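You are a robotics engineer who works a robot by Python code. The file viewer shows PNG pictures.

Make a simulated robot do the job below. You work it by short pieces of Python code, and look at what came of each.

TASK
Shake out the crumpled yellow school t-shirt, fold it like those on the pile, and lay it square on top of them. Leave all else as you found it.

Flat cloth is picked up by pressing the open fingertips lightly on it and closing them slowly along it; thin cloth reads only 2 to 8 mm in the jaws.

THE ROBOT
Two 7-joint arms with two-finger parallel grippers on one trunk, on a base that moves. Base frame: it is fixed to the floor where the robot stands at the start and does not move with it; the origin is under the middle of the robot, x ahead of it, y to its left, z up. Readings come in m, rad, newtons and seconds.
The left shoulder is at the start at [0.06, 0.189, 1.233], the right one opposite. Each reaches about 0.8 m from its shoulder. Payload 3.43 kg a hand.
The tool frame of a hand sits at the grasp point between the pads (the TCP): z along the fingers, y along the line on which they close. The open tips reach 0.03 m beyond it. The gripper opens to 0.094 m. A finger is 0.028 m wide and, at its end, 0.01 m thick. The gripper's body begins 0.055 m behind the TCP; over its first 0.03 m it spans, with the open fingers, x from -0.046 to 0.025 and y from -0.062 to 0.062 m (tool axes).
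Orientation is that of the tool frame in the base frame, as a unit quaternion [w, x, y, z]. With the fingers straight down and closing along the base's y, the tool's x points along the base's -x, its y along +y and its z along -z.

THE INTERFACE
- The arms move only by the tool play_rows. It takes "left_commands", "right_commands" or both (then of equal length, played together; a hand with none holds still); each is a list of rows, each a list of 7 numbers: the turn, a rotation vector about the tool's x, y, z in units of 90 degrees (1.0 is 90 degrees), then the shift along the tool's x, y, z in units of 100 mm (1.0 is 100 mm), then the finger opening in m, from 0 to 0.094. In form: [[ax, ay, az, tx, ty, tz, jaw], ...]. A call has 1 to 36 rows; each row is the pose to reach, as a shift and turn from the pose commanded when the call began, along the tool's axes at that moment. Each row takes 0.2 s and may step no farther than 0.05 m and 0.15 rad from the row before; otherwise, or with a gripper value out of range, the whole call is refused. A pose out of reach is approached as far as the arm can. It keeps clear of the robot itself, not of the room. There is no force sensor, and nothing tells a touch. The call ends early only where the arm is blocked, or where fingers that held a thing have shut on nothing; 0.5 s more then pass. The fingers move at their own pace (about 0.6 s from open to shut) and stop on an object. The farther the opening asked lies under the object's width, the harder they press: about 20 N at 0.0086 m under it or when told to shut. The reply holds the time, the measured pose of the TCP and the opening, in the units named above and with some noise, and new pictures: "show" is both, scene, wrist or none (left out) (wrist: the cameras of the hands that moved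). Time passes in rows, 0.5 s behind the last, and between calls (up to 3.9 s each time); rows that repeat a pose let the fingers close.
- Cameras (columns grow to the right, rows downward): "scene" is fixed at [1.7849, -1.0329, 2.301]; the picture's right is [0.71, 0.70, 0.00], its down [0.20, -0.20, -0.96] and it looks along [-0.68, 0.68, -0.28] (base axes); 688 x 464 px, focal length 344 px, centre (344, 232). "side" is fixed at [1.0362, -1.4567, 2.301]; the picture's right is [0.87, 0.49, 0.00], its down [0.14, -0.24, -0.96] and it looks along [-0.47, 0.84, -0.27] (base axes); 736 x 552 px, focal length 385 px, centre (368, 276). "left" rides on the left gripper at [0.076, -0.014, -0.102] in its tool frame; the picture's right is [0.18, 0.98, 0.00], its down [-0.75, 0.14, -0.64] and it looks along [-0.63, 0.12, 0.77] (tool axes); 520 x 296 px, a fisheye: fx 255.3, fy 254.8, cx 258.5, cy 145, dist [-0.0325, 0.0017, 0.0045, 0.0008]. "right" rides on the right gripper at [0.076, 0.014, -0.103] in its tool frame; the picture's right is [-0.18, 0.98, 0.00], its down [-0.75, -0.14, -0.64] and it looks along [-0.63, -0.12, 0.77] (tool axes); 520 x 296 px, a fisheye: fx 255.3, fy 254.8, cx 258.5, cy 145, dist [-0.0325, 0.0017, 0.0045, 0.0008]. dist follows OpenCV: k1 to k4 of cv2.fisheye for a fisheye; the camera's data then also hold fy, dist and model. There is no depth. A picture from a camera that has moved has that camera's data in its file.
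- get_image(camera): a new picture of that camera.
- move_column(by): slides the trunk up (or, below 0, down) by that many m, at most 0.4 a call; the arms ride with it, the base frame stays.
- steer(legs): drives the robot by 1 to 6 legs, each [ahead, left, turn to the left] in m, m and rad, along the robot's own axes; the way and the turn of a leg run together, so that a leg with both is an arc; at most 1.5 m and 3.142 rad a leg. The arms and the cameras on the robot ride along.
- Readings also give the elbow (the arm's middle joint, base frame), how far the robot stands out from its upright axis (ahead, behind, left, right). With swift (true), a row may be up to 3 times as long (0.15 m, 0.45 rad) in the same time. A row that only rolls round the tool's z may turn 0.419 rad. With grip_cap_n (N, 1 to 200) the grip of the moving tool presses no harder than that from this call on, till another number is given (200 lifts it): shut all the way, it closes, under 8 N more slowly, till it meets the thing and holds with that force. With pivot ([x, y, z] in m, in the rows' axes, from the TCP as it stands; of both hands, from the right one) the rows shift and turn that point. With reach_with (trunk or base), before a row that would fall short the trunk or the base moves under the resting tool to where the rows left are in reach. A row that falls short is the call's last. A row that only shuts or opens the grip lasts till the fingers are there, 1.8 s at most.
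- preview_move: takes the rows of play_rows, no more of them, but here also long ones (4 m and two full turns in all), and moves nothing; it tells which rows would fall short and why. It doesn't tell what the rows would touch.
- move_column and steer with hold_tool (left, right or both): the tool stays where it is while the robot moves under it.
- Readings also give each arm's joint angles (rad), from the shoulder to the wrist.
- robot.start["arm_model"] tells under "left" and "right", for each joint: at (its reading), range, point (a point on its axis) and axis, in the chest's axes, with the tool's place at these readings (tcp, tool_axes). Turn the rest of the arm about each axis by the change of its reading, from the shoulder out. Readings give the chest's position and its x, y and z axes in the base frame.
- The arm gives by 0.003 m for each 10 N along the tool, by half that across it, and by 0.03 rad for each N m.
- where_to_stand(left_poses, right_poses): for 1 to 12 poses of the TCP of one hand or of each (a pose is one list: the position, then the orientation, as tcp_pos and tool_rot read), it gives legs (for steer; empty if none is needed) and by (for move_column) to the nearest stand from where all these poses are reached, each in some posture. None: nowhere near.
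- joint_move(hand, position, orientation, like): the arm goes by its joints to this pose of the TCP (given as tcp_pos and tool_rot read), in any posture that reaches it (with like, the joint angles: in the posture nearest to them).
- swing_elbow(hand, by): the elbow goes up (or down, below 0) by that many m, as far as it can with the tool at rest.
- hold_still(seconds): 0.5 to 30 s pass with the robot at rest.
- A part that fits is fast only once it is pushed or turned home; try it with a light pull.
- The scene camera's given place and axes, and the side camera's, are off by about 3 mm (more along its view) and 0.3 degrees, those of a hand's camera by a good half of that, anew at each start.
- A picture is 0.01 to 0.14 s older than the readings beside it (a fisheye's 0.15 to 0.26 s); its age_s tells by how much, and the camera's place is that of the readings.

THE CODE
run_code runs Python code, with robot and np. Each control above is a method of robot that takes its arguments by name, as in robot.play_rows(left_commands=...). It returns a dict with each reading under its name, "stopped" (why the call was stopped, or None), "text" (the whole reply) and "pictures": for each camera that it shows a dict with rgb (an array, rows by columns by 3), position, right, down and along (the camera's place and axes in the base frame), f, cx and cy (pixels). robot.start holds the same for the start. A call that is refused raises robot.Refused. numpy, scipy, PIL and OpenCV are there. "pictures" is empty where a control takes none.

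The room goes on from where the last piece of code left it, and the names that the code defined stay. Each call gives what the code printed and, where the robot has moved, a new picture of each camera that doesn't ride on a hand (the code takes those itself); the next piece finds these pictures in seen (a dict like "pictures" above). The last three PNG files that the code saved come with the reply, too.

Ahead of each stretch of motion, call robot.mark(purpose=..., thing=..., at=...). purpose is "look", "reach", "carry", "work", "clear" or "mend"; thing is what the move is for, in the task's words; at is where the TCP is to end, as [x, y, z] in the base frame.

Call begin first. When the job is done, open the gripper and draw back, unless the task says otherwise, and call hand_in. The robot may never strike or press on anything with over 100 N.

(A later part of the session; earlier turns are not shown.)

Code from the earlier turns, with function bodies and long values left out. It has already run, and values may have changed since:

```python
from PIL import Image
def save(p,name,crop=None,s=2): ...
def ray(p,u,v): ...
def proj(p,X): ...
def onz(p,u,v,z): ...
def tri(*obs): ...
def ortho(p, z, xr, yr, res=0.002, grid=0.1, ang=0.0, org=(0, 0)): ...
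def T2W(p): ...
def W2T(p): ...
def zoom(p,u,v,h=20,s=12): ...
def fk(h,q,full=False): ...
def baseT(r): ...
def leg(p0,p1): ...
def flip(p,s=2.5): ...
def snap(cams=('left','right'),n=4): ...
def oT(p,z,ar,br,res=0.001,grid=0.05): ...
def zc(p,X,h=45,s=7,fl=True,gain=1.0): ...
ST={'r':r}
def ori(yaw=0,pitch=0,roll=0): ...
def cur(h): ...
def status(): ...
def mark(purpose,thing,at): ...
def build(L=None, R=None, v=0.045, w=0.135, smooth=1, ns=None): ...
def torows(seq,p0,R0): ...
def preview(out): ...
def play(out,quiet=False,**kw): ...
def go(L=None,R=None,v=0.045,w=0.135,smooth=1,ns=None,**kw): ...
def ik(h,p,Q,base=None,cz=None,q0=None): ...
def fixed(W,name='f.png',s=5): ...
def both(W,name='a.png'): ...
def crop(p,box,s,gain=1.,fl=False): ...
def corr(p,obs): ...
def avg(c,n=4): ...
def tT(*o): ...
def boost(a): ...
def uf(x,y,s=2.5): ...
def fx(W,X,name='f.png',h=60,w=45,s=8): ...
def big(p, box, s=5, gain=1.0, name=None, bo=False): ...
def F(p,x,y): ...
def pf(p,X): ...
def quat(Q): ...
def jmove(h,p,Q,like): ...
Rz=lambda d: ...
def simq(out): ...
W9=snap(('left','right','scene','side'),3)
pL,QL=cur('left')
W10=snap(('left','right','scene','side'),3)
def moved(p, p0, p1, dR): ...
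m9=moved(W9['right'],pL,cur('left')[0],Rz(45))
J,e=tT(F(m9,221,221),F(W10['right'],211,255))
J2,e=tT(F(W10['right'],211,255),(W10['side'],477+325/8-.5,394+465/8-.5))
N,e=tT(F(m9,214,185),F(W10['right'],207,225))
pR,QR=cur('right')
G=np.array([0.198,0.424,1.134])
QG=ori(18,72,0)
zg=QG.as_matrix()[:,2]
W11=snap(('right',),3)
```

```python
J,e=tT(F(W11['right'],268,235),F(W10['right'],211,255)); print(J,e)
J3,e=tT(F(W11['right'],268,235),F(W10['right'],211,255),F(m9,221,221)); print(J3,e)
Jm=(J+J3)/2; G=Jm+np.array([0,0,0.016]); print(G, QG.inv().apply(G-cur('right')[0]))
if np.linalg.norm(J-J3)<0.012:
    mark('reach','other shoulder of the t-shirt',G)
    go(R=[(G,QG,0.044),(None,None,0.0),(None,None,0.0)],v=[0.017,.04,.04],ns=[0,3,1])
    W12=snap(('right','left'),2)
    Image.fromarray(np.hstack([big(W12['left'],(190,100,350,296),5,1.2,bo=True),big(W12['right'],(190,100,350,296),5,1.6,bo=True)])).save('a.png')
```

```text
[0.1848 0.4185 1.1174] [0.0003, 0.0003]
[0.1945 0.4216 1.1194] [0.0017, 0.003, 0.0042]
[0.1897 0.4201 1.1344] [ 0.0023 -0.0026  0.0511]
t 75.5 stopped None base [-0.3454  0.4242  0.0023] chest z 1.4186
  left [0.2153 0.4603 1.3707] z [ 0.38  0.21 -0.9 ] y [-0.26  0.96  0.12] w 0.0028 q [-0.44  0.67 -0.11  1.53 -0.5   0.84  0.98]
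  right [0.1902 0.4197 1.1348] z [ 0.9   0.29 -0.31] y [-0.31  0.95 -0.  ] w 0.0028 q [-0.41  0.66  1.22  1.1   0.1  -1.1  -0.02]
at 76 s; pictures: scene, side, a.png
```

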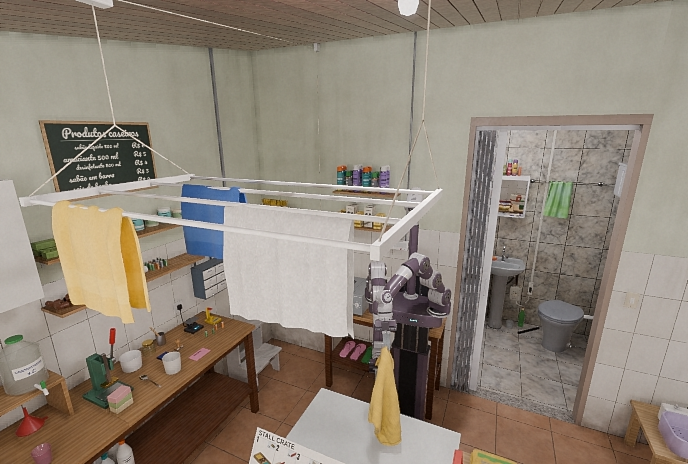

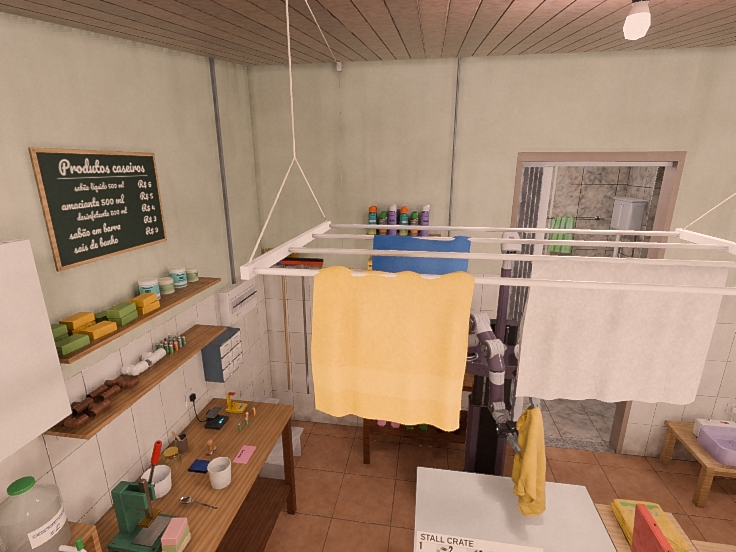

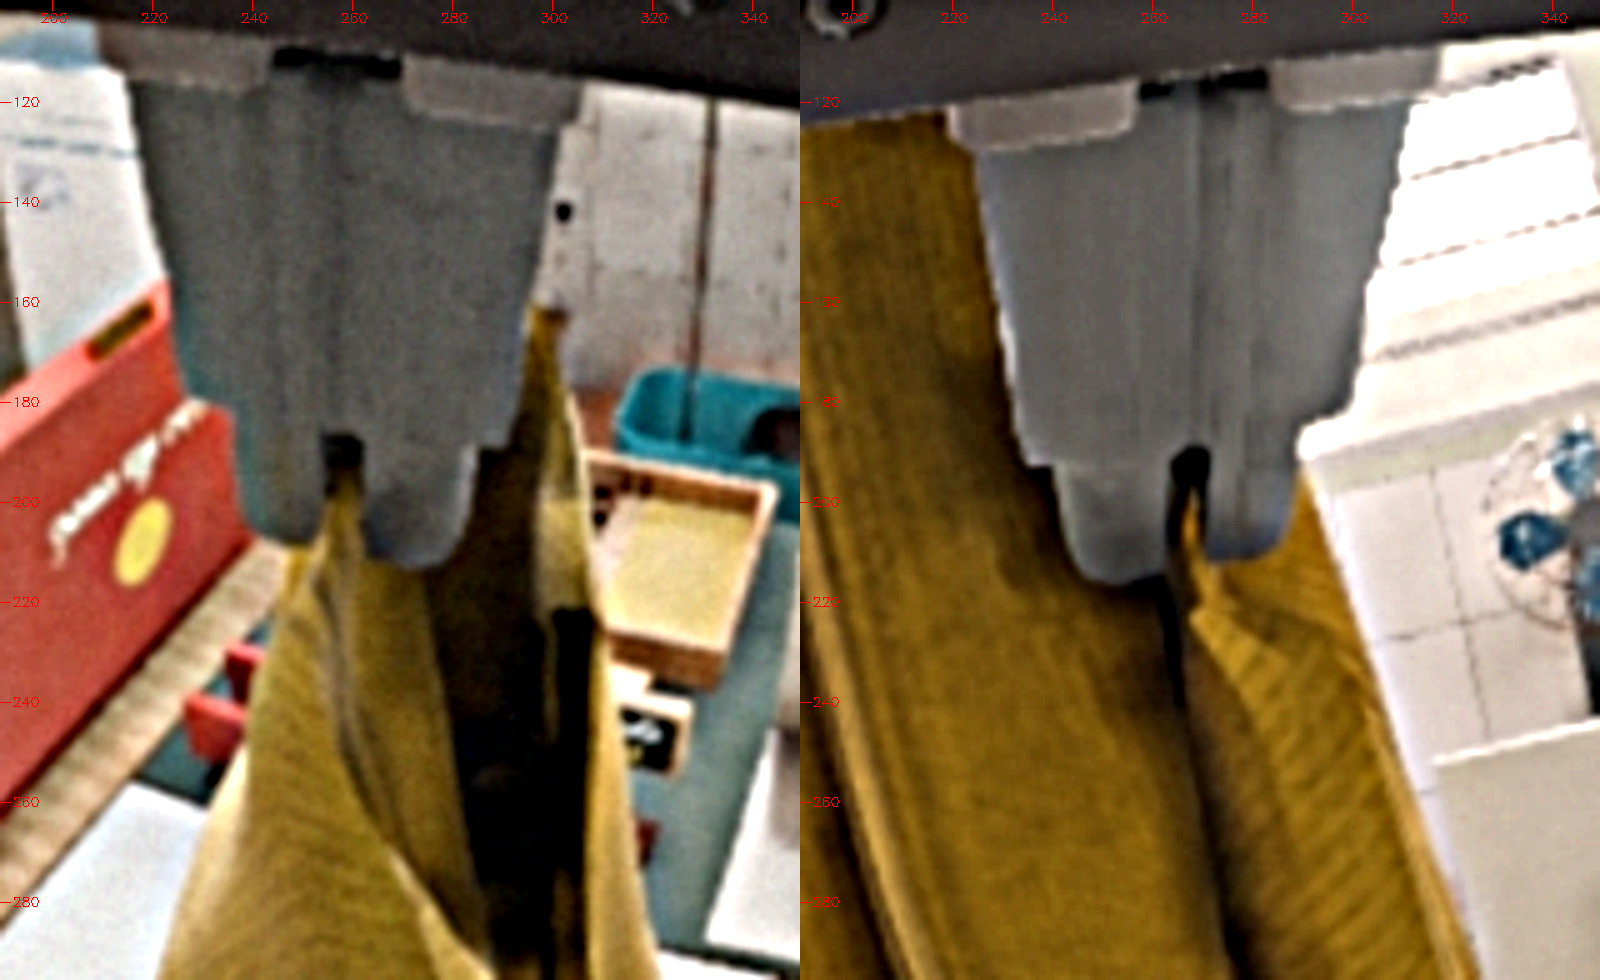

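```python
Rw=[([0.19,0.37,1.19],ori(15,60,25)),([0.2,0.32,1.26],ori(10,42,55)),([0.2,0.296,1.34],ori(3,22,87))]
Lw=[([0.21,0.48,1.355],ori(5,26,-30)),([0.2,0.51,1.345],ori(-5,23,-62)),([0.2,0.524,1.34],ori(-3,22,-87))]
o=build(Lw,Rw,w=0.12); t=preview(o); simq(o)
print([round(np.linalg.norm((a[0]+.018*a[1].as_matrix()[:,2])-(b[0]+.018*b[1].as_matrix()[:,2])),3) for a,b in zip(o['left'],o['right'])])
if 'every row is in reach' in t:
    mark('work','spread the t-shirt by its shoulders',[0.2,0.296,1.34]); play(o)
```

```text
18 rows; right hand would fall short: row 16, 17, 18 (row 16: the arm can't take that pose from this posture; short by 0.016 m and 0.105 rad; another posture of the arm reaches the last pose; with reach_with the robot looks for a place from which the rows are in reach)
left
[[ 0.   -0.43  0.65 -0.1   1.57 -0.49  0.78  0.86  0.  ]
 [ 2.   -0.39  0.6  -0.06  1.63 -0.47  0.67  0.62  0.  ]
 [ 5.   -0.34  0.55 -0.04  1.71 -0.36  0.53  0.17  0.  ]
 [ 8.   -0.29  0.54 -0.03  1.74 -0.26  0.49 -0.25  0.  ]
 [11.   -0.25  0.53 -0.03  1.77 -0.16  0.48 -0.7   0.  ]
 [14.   -0.22  0.53 -0.04  1.78 -0.12  0.49 -1.01  0.  ]
 [17.   -0.21  0.55 -0.06  1.79 -0.12  0.49 -1.27  0.  ]] max err 0.0
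right
[[ 0.   -0.38  0.6   1.23  1.14  0.08 -1.06 -0.09  0.  ]
 [ 2.   -0.34  0.5   1.19  1.28  0.04 -0.97 -0.22  0.  ]
 [ 5.   -0.29  0.4   1.05  1.48  0.03 -0.84 -0.44  0.  ]
 [ 8.   -0.22  0.31  0.92  1.59 -0.04 -0.58 -0.62  0.  ]
 [11.   -0.18  0.24  0.81  1.62 -0.05 -0.31 -0.84  0.  ]
 [14.   -0.15  0.2   0.69  1.57  0.15  0.1  -1.31  0.  ]
 [17.   -0.14  0.24  0.53  1.44 -0.06  0.55 -1.38  0.  ]] max err 0.0
[np.float64(0.22), np.float64(0.213), np.float64(0.206), np.float64(0.2), np.float64(0.195), np.float64(0.191), np.float64(0.189), np.float64(0.188), np.float64(0.189), np.float64(0.191), np.float64(0.194), np.float64(0.199), np.float64(0.203), np.float64(0.206), np.float64(0.209), np.float64(0.214), np.float64(0.22), np.float64(0.227)]
at 77 s; pictures: scene, side
```

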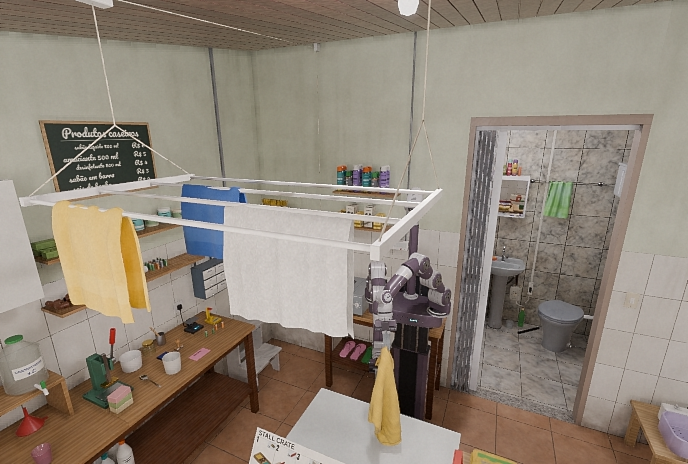

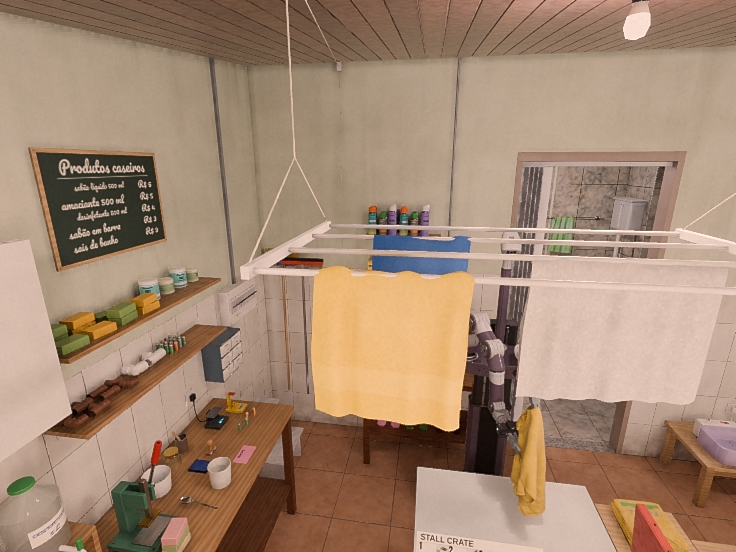

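```python
W13=snap(('left','right','scene','side'),3); both(W13); fx(W13,[0.22,0.41,1.12])
```

```text
scene crop origin 329 326 scale 8
side crop origin 470 393 scale 8
at 77 s; pictures: a.png, f.png
```

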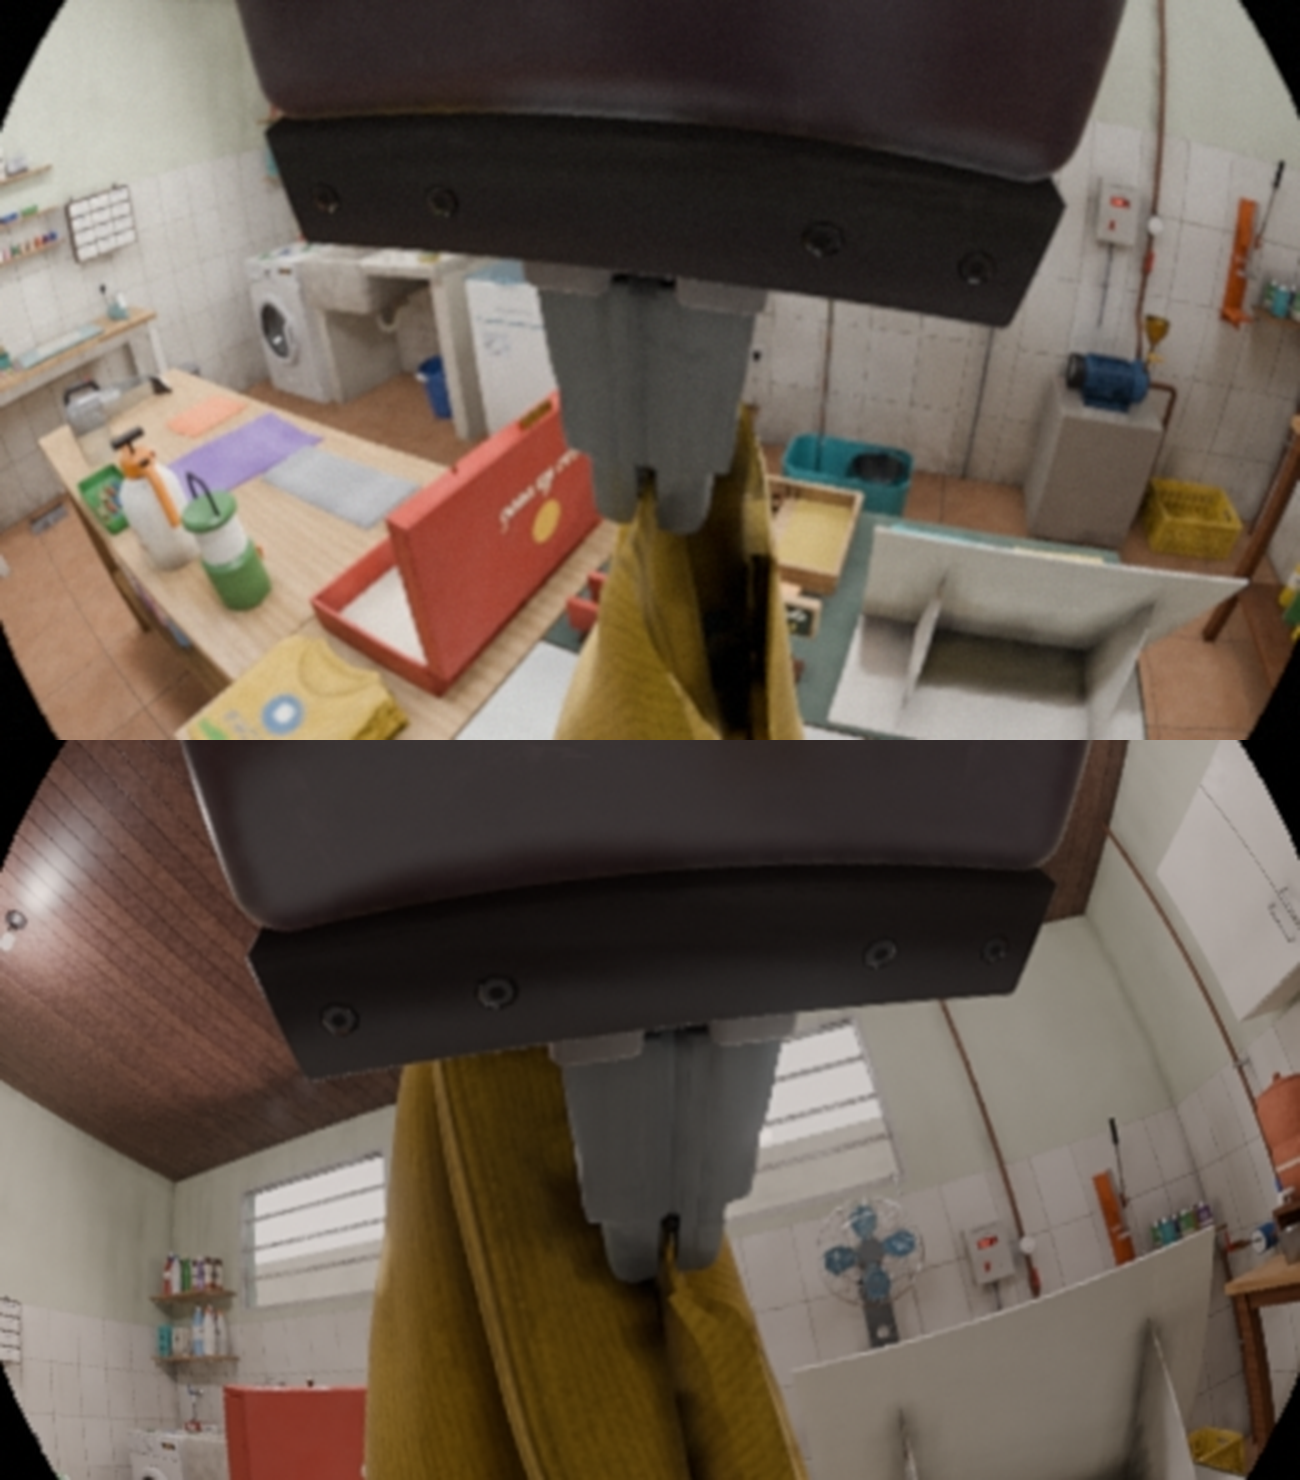

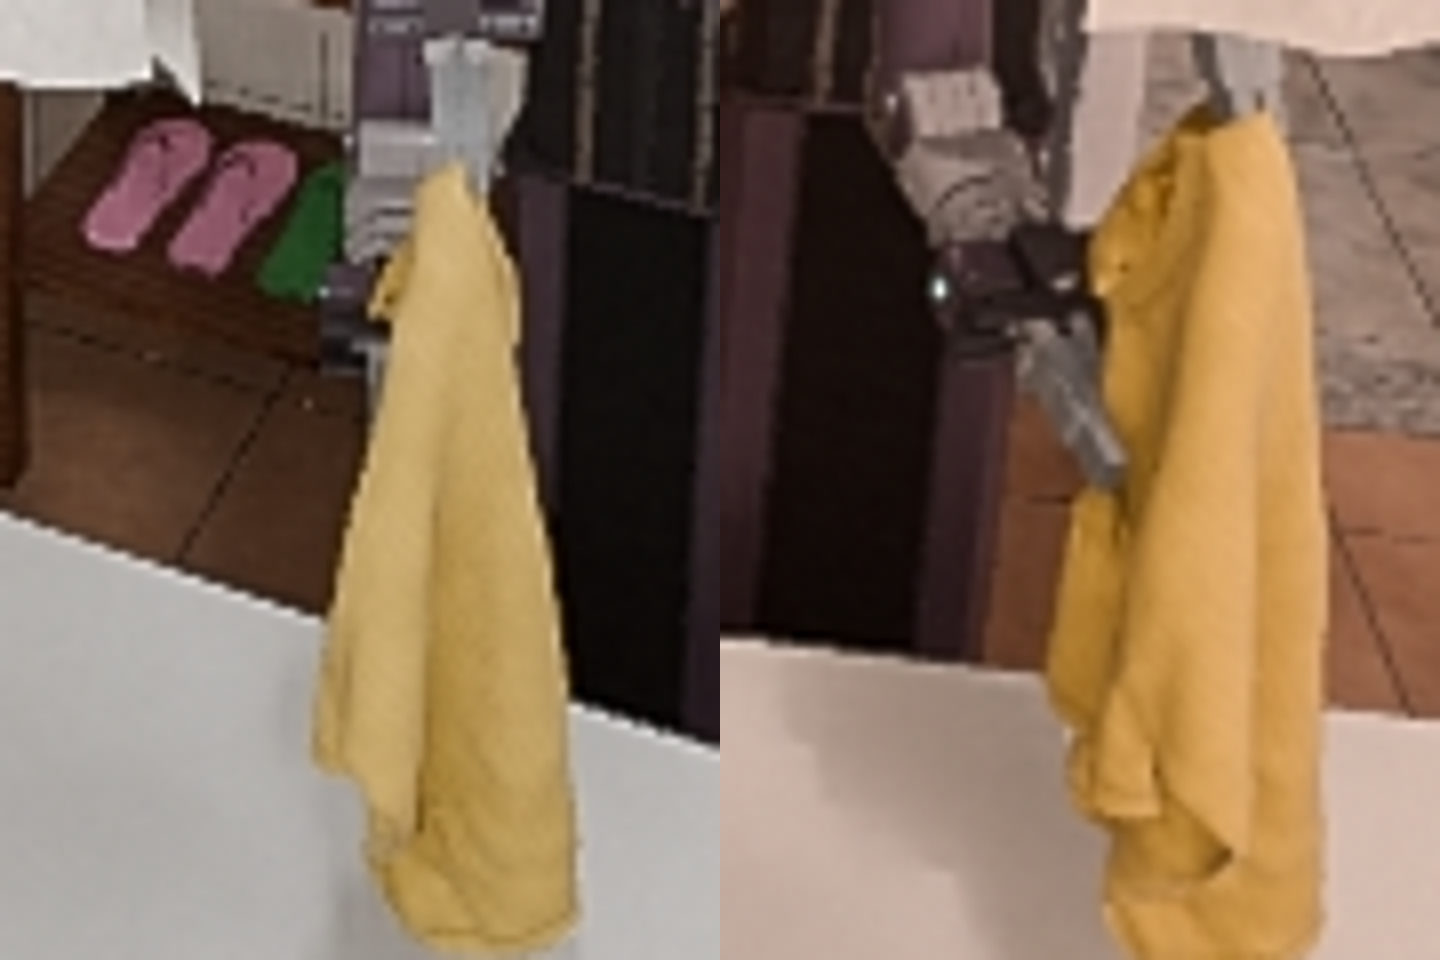

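```python
def azim(h,p):
    b=baseT(ST['r']); s=np.array([0.0624,0.189 if h=='left' else -0.189]); c,sn=np.cos(b[2]),np.sin(b[2])
    sh=b[:2]+np.array([c*s[0]-sn*s[1],sn*s[0]+c*s[1]]); d=np.array(p[:2])-sh; return float(np.degrees(np.arctan2(d[1],d[0])))
def inpl(h,p,pitch,camyaw):
    a=azim(h,p); return (p,ori(a,pitch,camyaw-a))
for pt in (22,30):
    Rw=[inpl('right',[0.19,0.37,1.19],60,40),inpl('right',[0.2,0.32,1.26],42,65),inpl('right',[0.2,0.296,1.34],pt,90)]
    Lw=[([0.21,0.48,1.355],ori(5,26,-30)),([0.2,0.51,1.345],ori(-5,23,-62)),inpl('left',[0.2,0.524,1.34],pt,-90)]
    o=build(Lw,Rw,w=0.12); t=preview(o)
    if 'every row is in reach' in t: break
```

```text
18 rows; right hand would fall short: row 16, 17, 18 (row 16: the arm can't take that pose from this posture; short by 0.016 m and 0.105 rad; another posture of the arm reaches the last pose; with reach_with the robot looks for a place from which the rows are in reach)
18 rows; right hand would fall short: row 16, 18 (row 16: the arm can't take that pose from this posture; short by 0.004 m and 0.017 rad; another posture of the arm reaches the last pose; with reach_with the robot looks for a place from which the rows are in reach)
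at 77 s; pictures: scene, side
```

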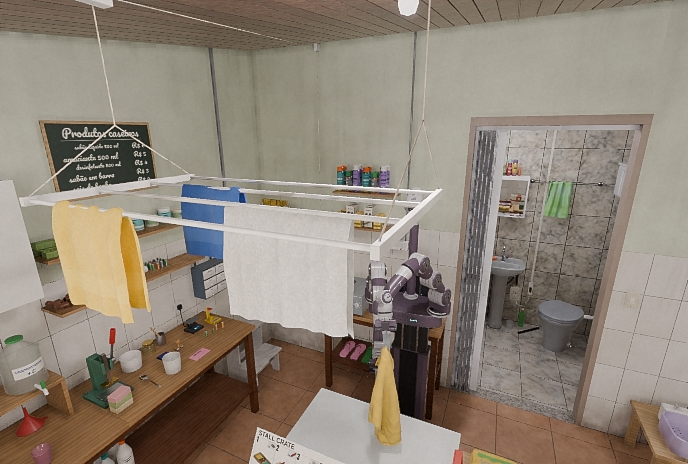

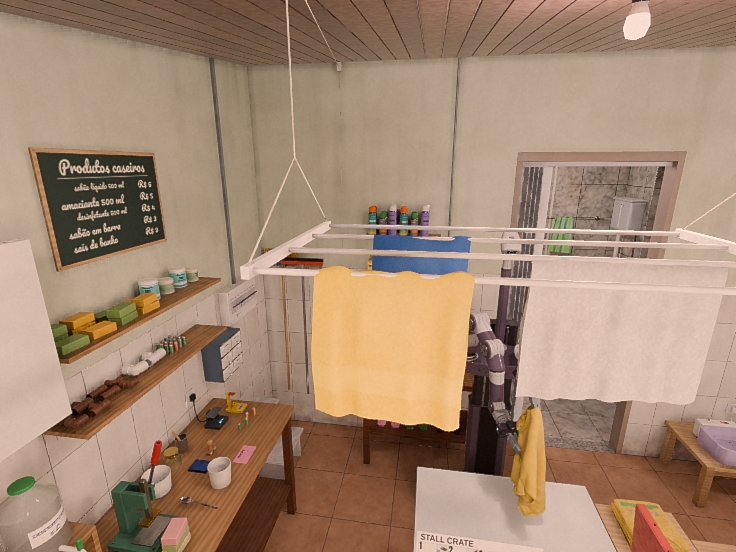

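```python
def pv(out):
    n=len(next(iter(out.values()))); idx=np.unique(np.linspace(0,n-1,min(n,36)).round().astype(int))
    return robot.preview_move(**{h+'_commands':torows([s[i] for i in idx],*cur(h)) for h,s in out.items()})['text']
Lw=[([0.21,0.48,1.355],ori(5,26,-30)),([0.2,0.51,1.345],ori(-5,23,-62)),inpl('left',[0.2,0.524,1.33],20,-90)]
for off in (0,-1,1,-2,2):
  for (p1,c1,p2,c2) in ((60,40,42,65),(45,30,25,60),(55,60,40,90)):
    def ip(p,pt,c): a=azim('right',p)+off; return (p,ori(a,pt,c-a))
    Rw=[ip([0.19,0.37,1.19],p1,c1),ip([0.2,0.32,1.26],p2,c2),ip([0.2,0.296,1.33],20,90)]
    o=build(Lw,Rw,w=0.12); print(off,p1,len(o['left']),pv(o)[:150])
```

```text
0 60 18 right hand would fall short: row 16, 17, 18 (row 16: the arm can't take that pose from this posture; short by 0.015 m and 0.122 rad; another posture o
0 45 18 right hand would fall short: row 12, 13, 14, 15, 16, 17, 18 (row 12: the arm can't take that pose from this posture; short by 0.009 m and 0.07 rad; an
0 55 18 every row is in reach
-1 60 18 every row is in reach
-1 45 18 right hand would fall short: row 12, 13, 14, 15, 16, 17, 18 (row 12: the arm can't take that pose from this posture; short by 0.009 m and 0.07 rad; an
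-1 55 18 every row is in reach
1 60 18 right hand would fall short: row 15, 17, 18 (row 15: the arm can't take that pose from this posture; short by 0.004 m and 0.035 rad; another posture o
1 45 18 right hand would fall short: row 12, 13, 14, 15, 16, 17, 18 (row 12: the arm can't take that pose from this posture; short by 0.009 m and 0.07 rad; an
1 55 18 right hand would fall short: row 16, 17, 18 (row 16: the arm can't take that pose from this posture; short by 0.014 m and 0.07 rad; another posture of
-2 60 18 every row is in reach
-2 45 18 right hand would fall short: row 12, 13, 14, 15, 16, 17, 18 (row 12: the arm can't take that pose from this posture; short by 0.006 m and 0.052 rad; a
-2 55 18 right hand would fall short: row 16 (row 16: the arm can't take that pose from this posture; short by 0.014 m and 0.07 rad; another posture of the arm
2 60 18 right hand would fall short: row 16, 17, 18 (row 16: the arm can't take that pose from this posture; short by 0.014 m and 0.105 rad; another posture o
2 45 18 right hand would fall short: row 12, 14, 15, 16, 17, 18 (row 12: the arm can't take that pose from this posture; short by 0.005 m and 0.035 rad; anoth
2 55 18 right hand would fall short: row 16, 17, 18 (row 16: the arm can't take that pose from this posture; short by 0.015 m and 0.07 rad; another posture of
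at 77 s; pictures: scene, side
```

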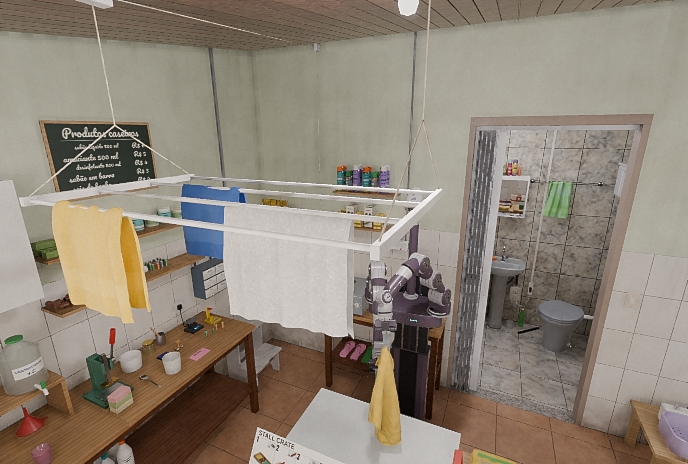

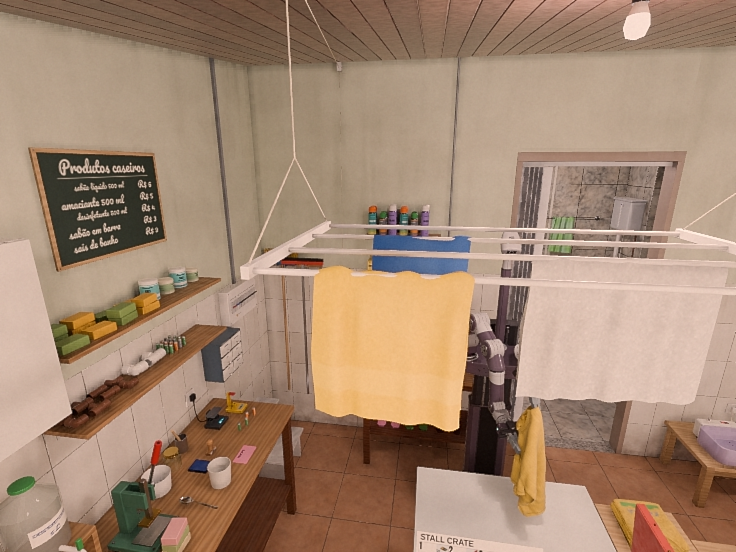

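```python
off=-0.8
Rw=[ip([0.19,0.37,1.19],55,60),ip([0.2,0.32,1.26],40,90),ip([0.2,0.296,1.33],20,90)]
o=build(Lw,Rw,w=0.12); t=pv(o); print(t)
print([round(float(np.linalg.norm((a[0]+.018*a[1].as_matrix()[:,2])-(b[0]+.018*b[1].as_matrix()[:,2]))),3) for a,b in zip(o['left'],o['right'])])
if 'every row is in reach' in t:
    mark('work','spread the t-shirt by its shoulders',[0.2,0.296,1.33]); play(o)
    W13=snap(('left','right','scene','side'),1); both(W13); fx(W13,[0.22,0.41,1.12])
```

```text
every row is in reach
[0.222, 0.215, 0.209, 0.204, 0.199, 0.195, 0.192, 0.19, 0.189, 0.189, 0.191, 0.195, 0.199, 0.203, 0.207, 0.211, 0.217, 0.226]
t 81.5 stopped None base [-0.3454  0.4242  0.0023] chest z 1.4201
  left [0.2012 0.5243 1.3301] z [ 0.34 -0.06 -0.94] y [0.94 0.01 0.34] w 0.0028 q [-0.18  0.56 -0.04  1.76  0.    0.5  -1.39]
  right [0.1996 0.2945 1.329 ] z [ 0.34  0.04 -0.94] y [-0.94  0.02 -0.34] w 0.0024 q [-0.12  0.48  0.09  1.72  0.    0.5  -1.44]
scene crop origin 329 326 scale 8
side crop origin 470 393 scale 8
at 82 s; pictures: scene, side, a.png, f.png
```

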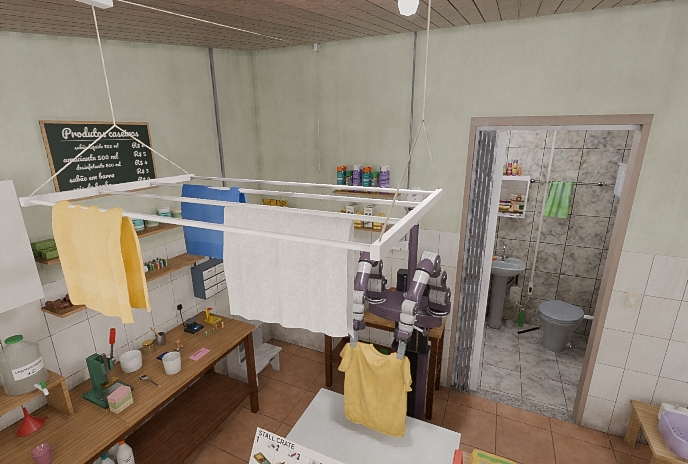

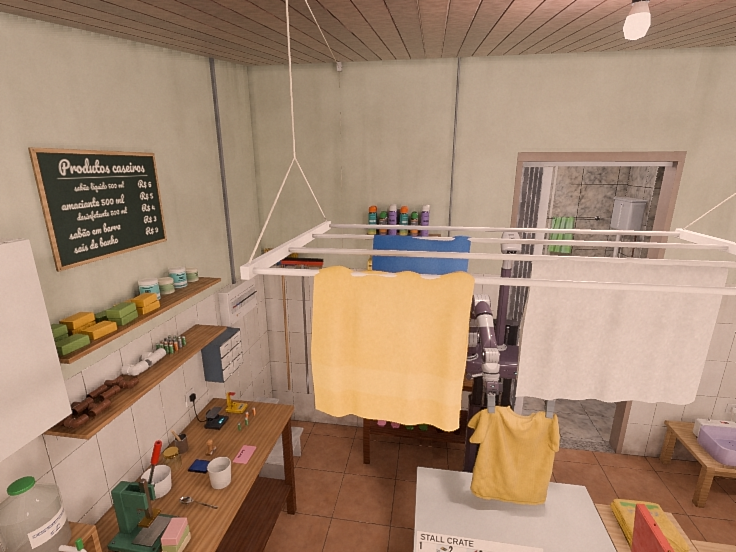

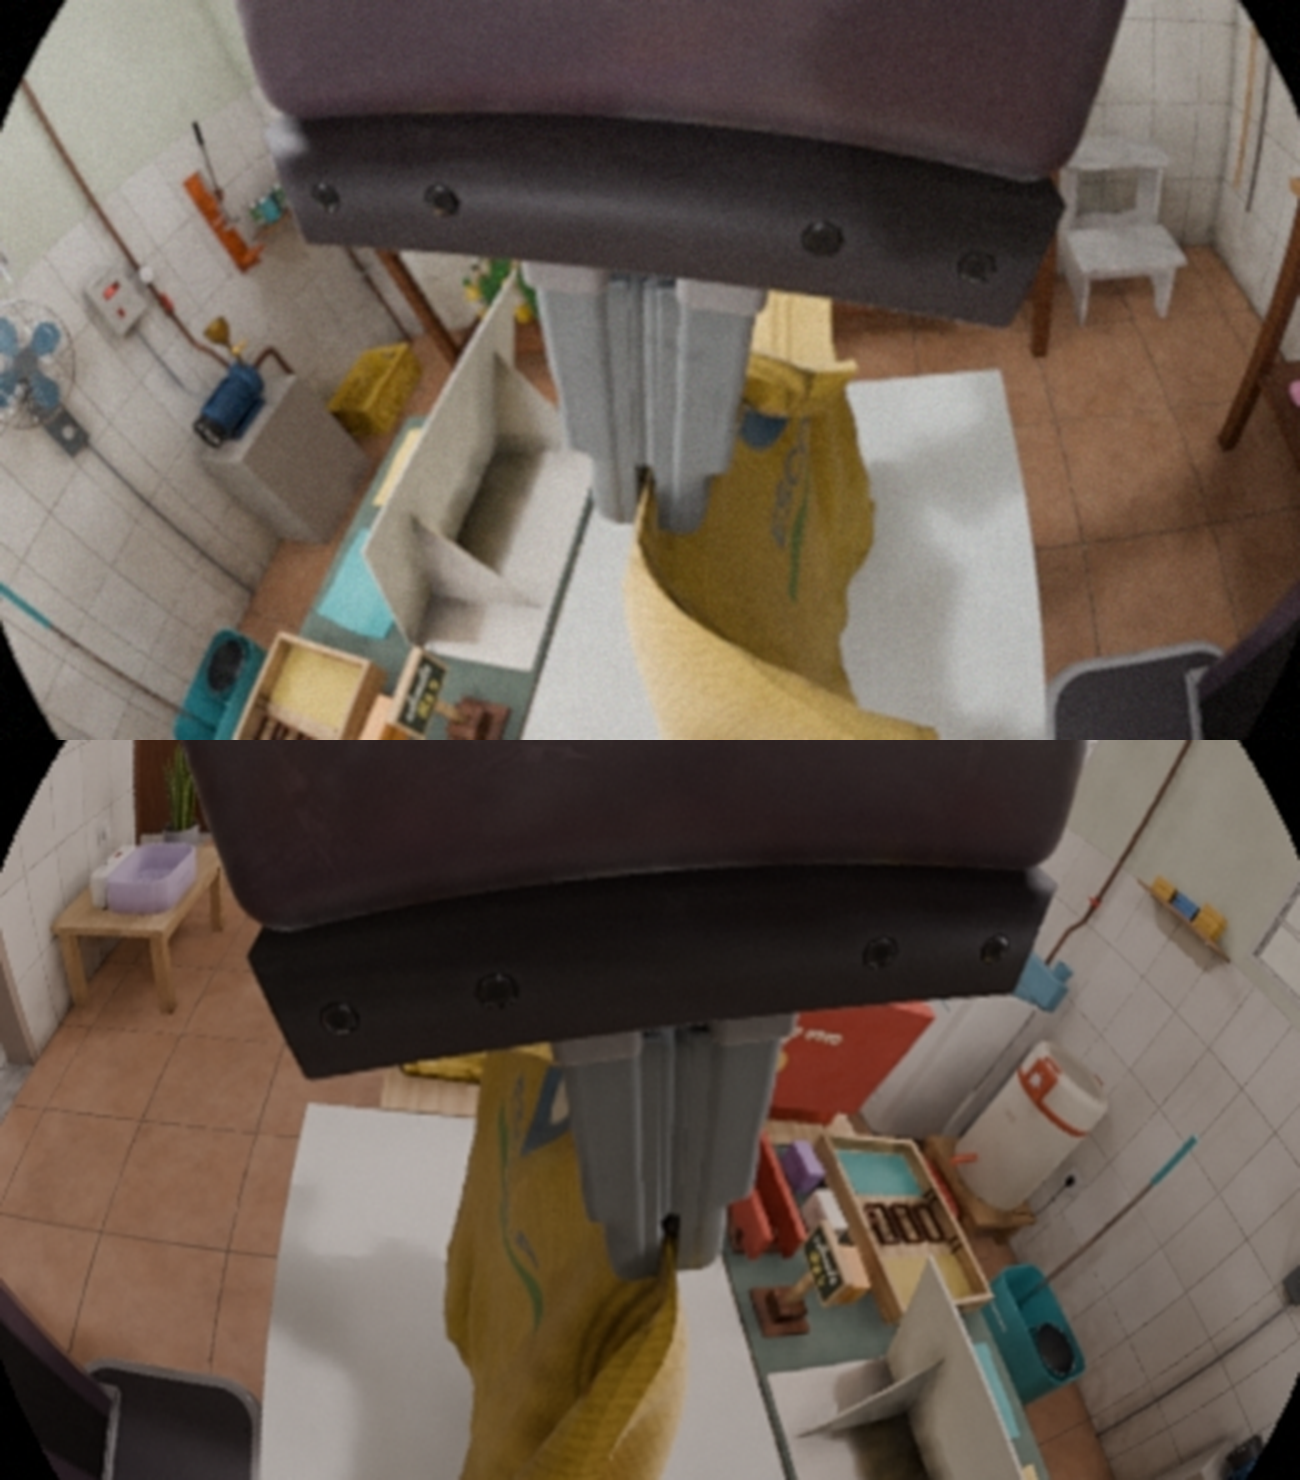

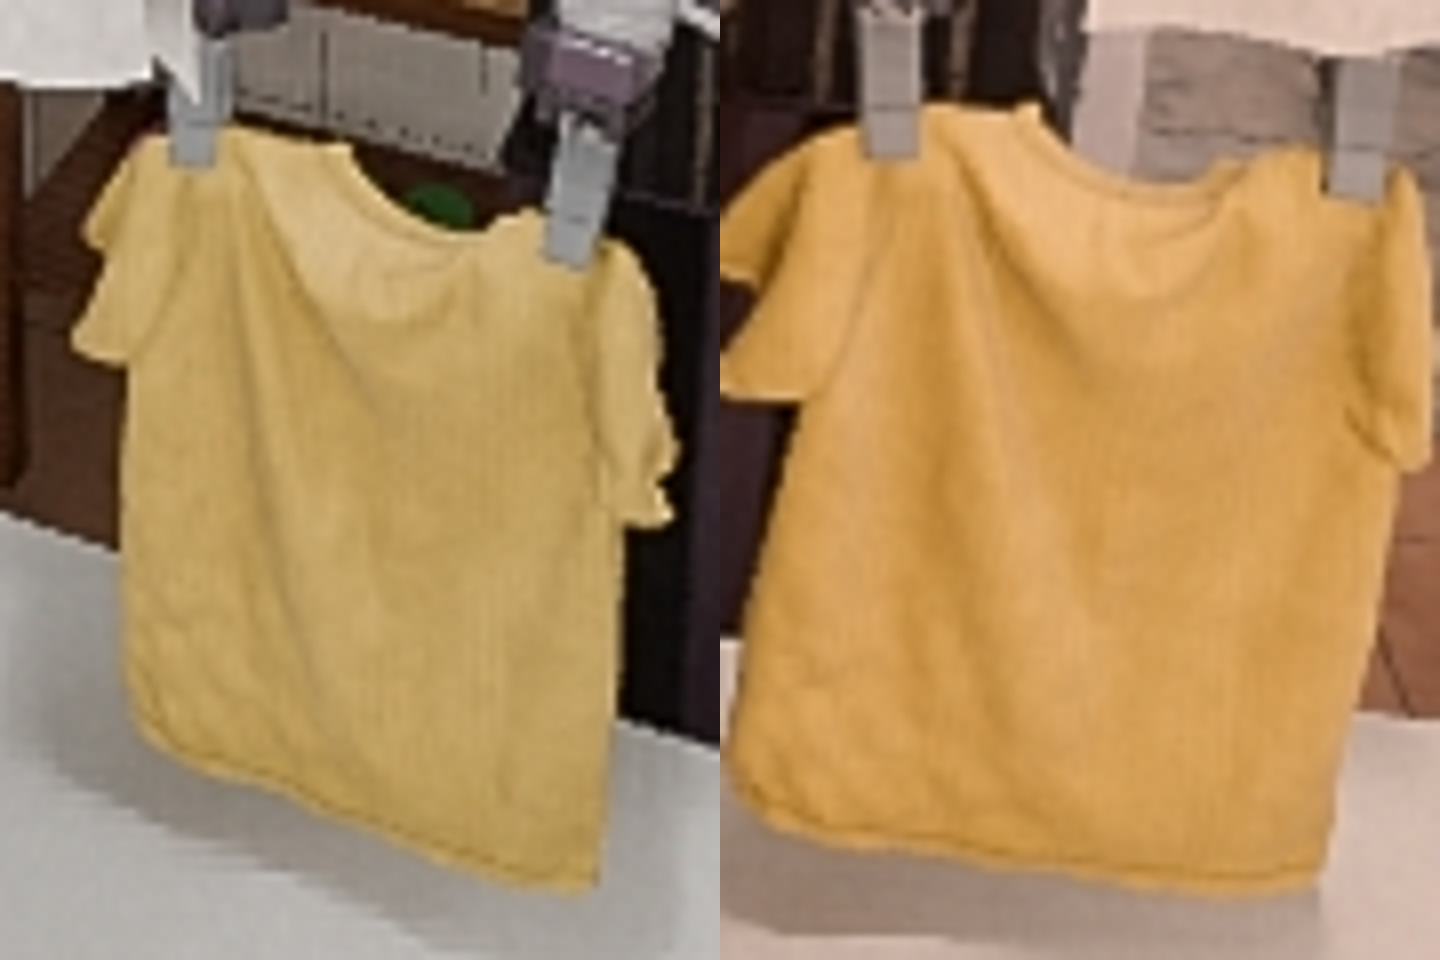

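```python
BC=0.41
def hold(a,z,pitch,half=0.121,tw=22,bc=None):
    bc=BC if bc is None else bc
    return ([a,bc+half,z],ori(0,pitch,-90-tw)),([a,bc-half,z],ori(0,pitch,90+tw))
seq=[hold(0.11,1.32,6)]
o=build([s[0] for s in seq],[s[1] for s in seq]); print(pv(o)); simq(o)
sh=[]
for k in range(3): sh+=[hold(0.085,1.355,6)]*2+[hold(0.15,1.275,6)]*2
sh+=[hold(0.12,1.30,6)]*2
osh={h:[[np.array(s[i][0]),s[i][1],0.0] for s in sh] for i,h in enumerate(('left','right'))}
print(pv({h:o[h]+osh[h] for h in o}))
```

```text
every row is in reach
left
[[ 0.   -0.19  0.53 -0.02  1.8   0.01  0.55 -1.49  0.  ]
 [ 1.   -0.19  0.49  0.    1.83  0.    0.59 -1.58  0.  ]
 [ 2.   -0.2   0.46  0.02  1.87 -0.01  0.63 -1.65  0.  ]
 [ 3.   -0.22  0.42  0.04  1.9  -0.04  0.68 -1.71  0.  ]] max err 0.0
right
[[ 0.   -0.12  0.45  0.1   1.75  0.01  0.55 -1.55  0.  ]
 [ 1.   -0.12  0.42  0.12  1.79  0.01  0.59 -1.64  0.  ]
 [ 2.   -0.13  0.39  0.13  1.83 -0.    0.63 -1.72  0.  ]
 [ 3.   -0.14  0.35  0.15  1.87 -0.02  0.67 -1.79  0.  ]] max err 0.0
every row is in reach
at 84 s; pictures: scene, side
```

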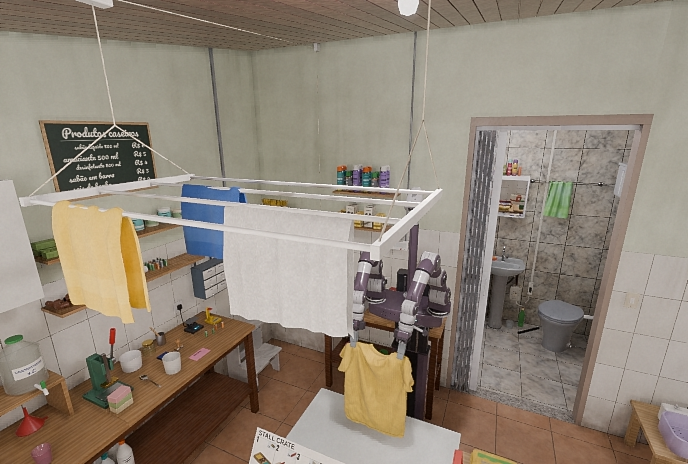

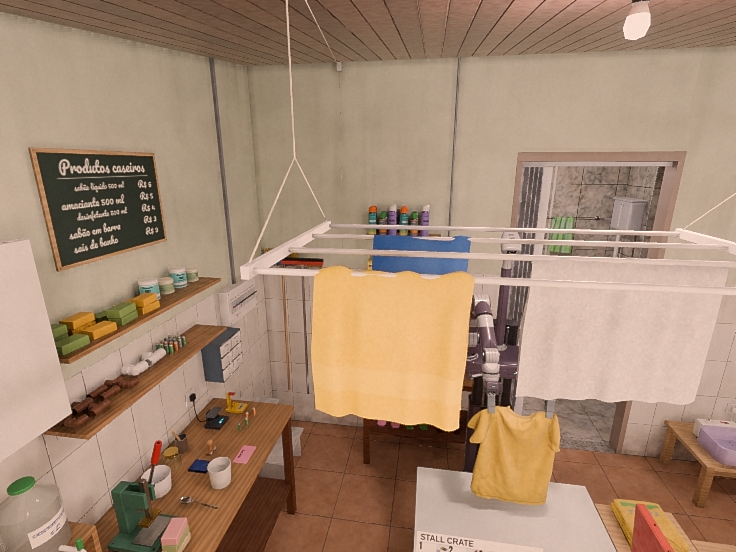

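```python
mark('work','shake out the t-shirt',[0.12,0.289,1.30])
play({h:o[h]+osh[h] for h in o},swift=True)
```

```text
t 88.5 stopped None base [-0.3454  0.4241  0.0023] chest z 1.4199
  left [0.1277 0.5309 1.2958] z [ 0.1  0.  -1. ] y [ 0.92 -0.37  0.09] w 0.0028 q [-0.21  0.46  0.08  1.86 -0.04  0.64 -1.71]
  right [0.1279 0.2885 1.2965] z [ 0.1  0.  -1. ] y [-0.92 -0.38 -0.09] w 0.0028 q [-0.14  0.4   0.18  1.81 -0.02  0.64 -1.81]
at 89 s; pictures: scene, side
```

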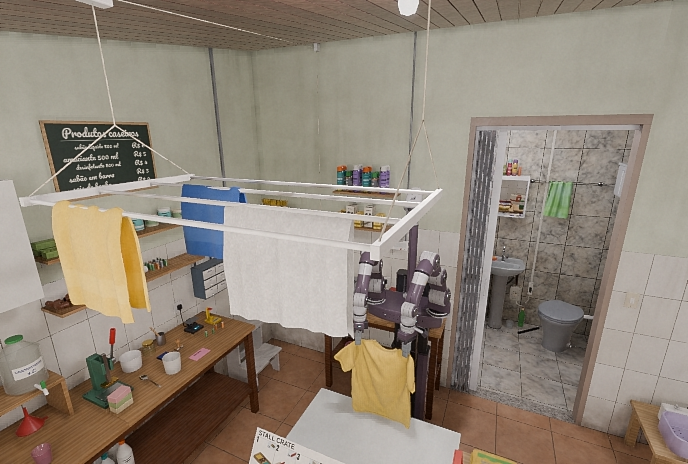

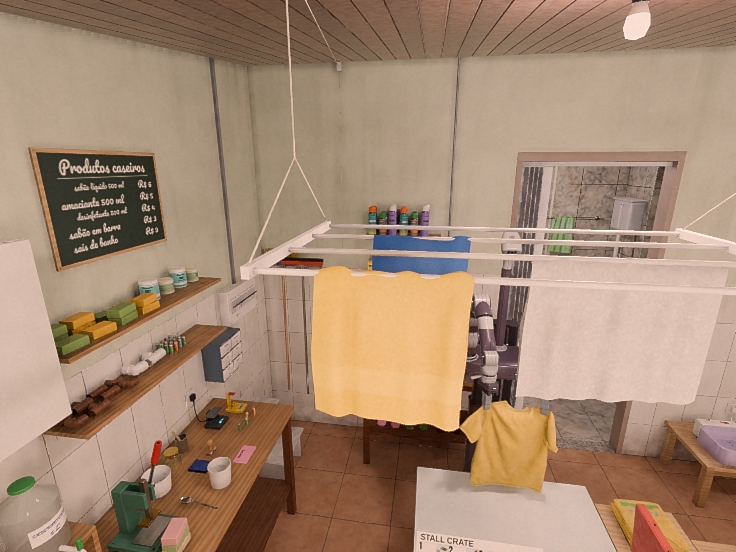

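```python
W14=snap(('left','right','scene','side'),2); both(W14); fx(W14,[0.13,0.41,1.08],h=55,w=52,s=7)
```

```text
scene crop origin 328 326 scale 7
side crop origin 457 391 scale 7
at 92 s; pictures: a.png, f.png
```

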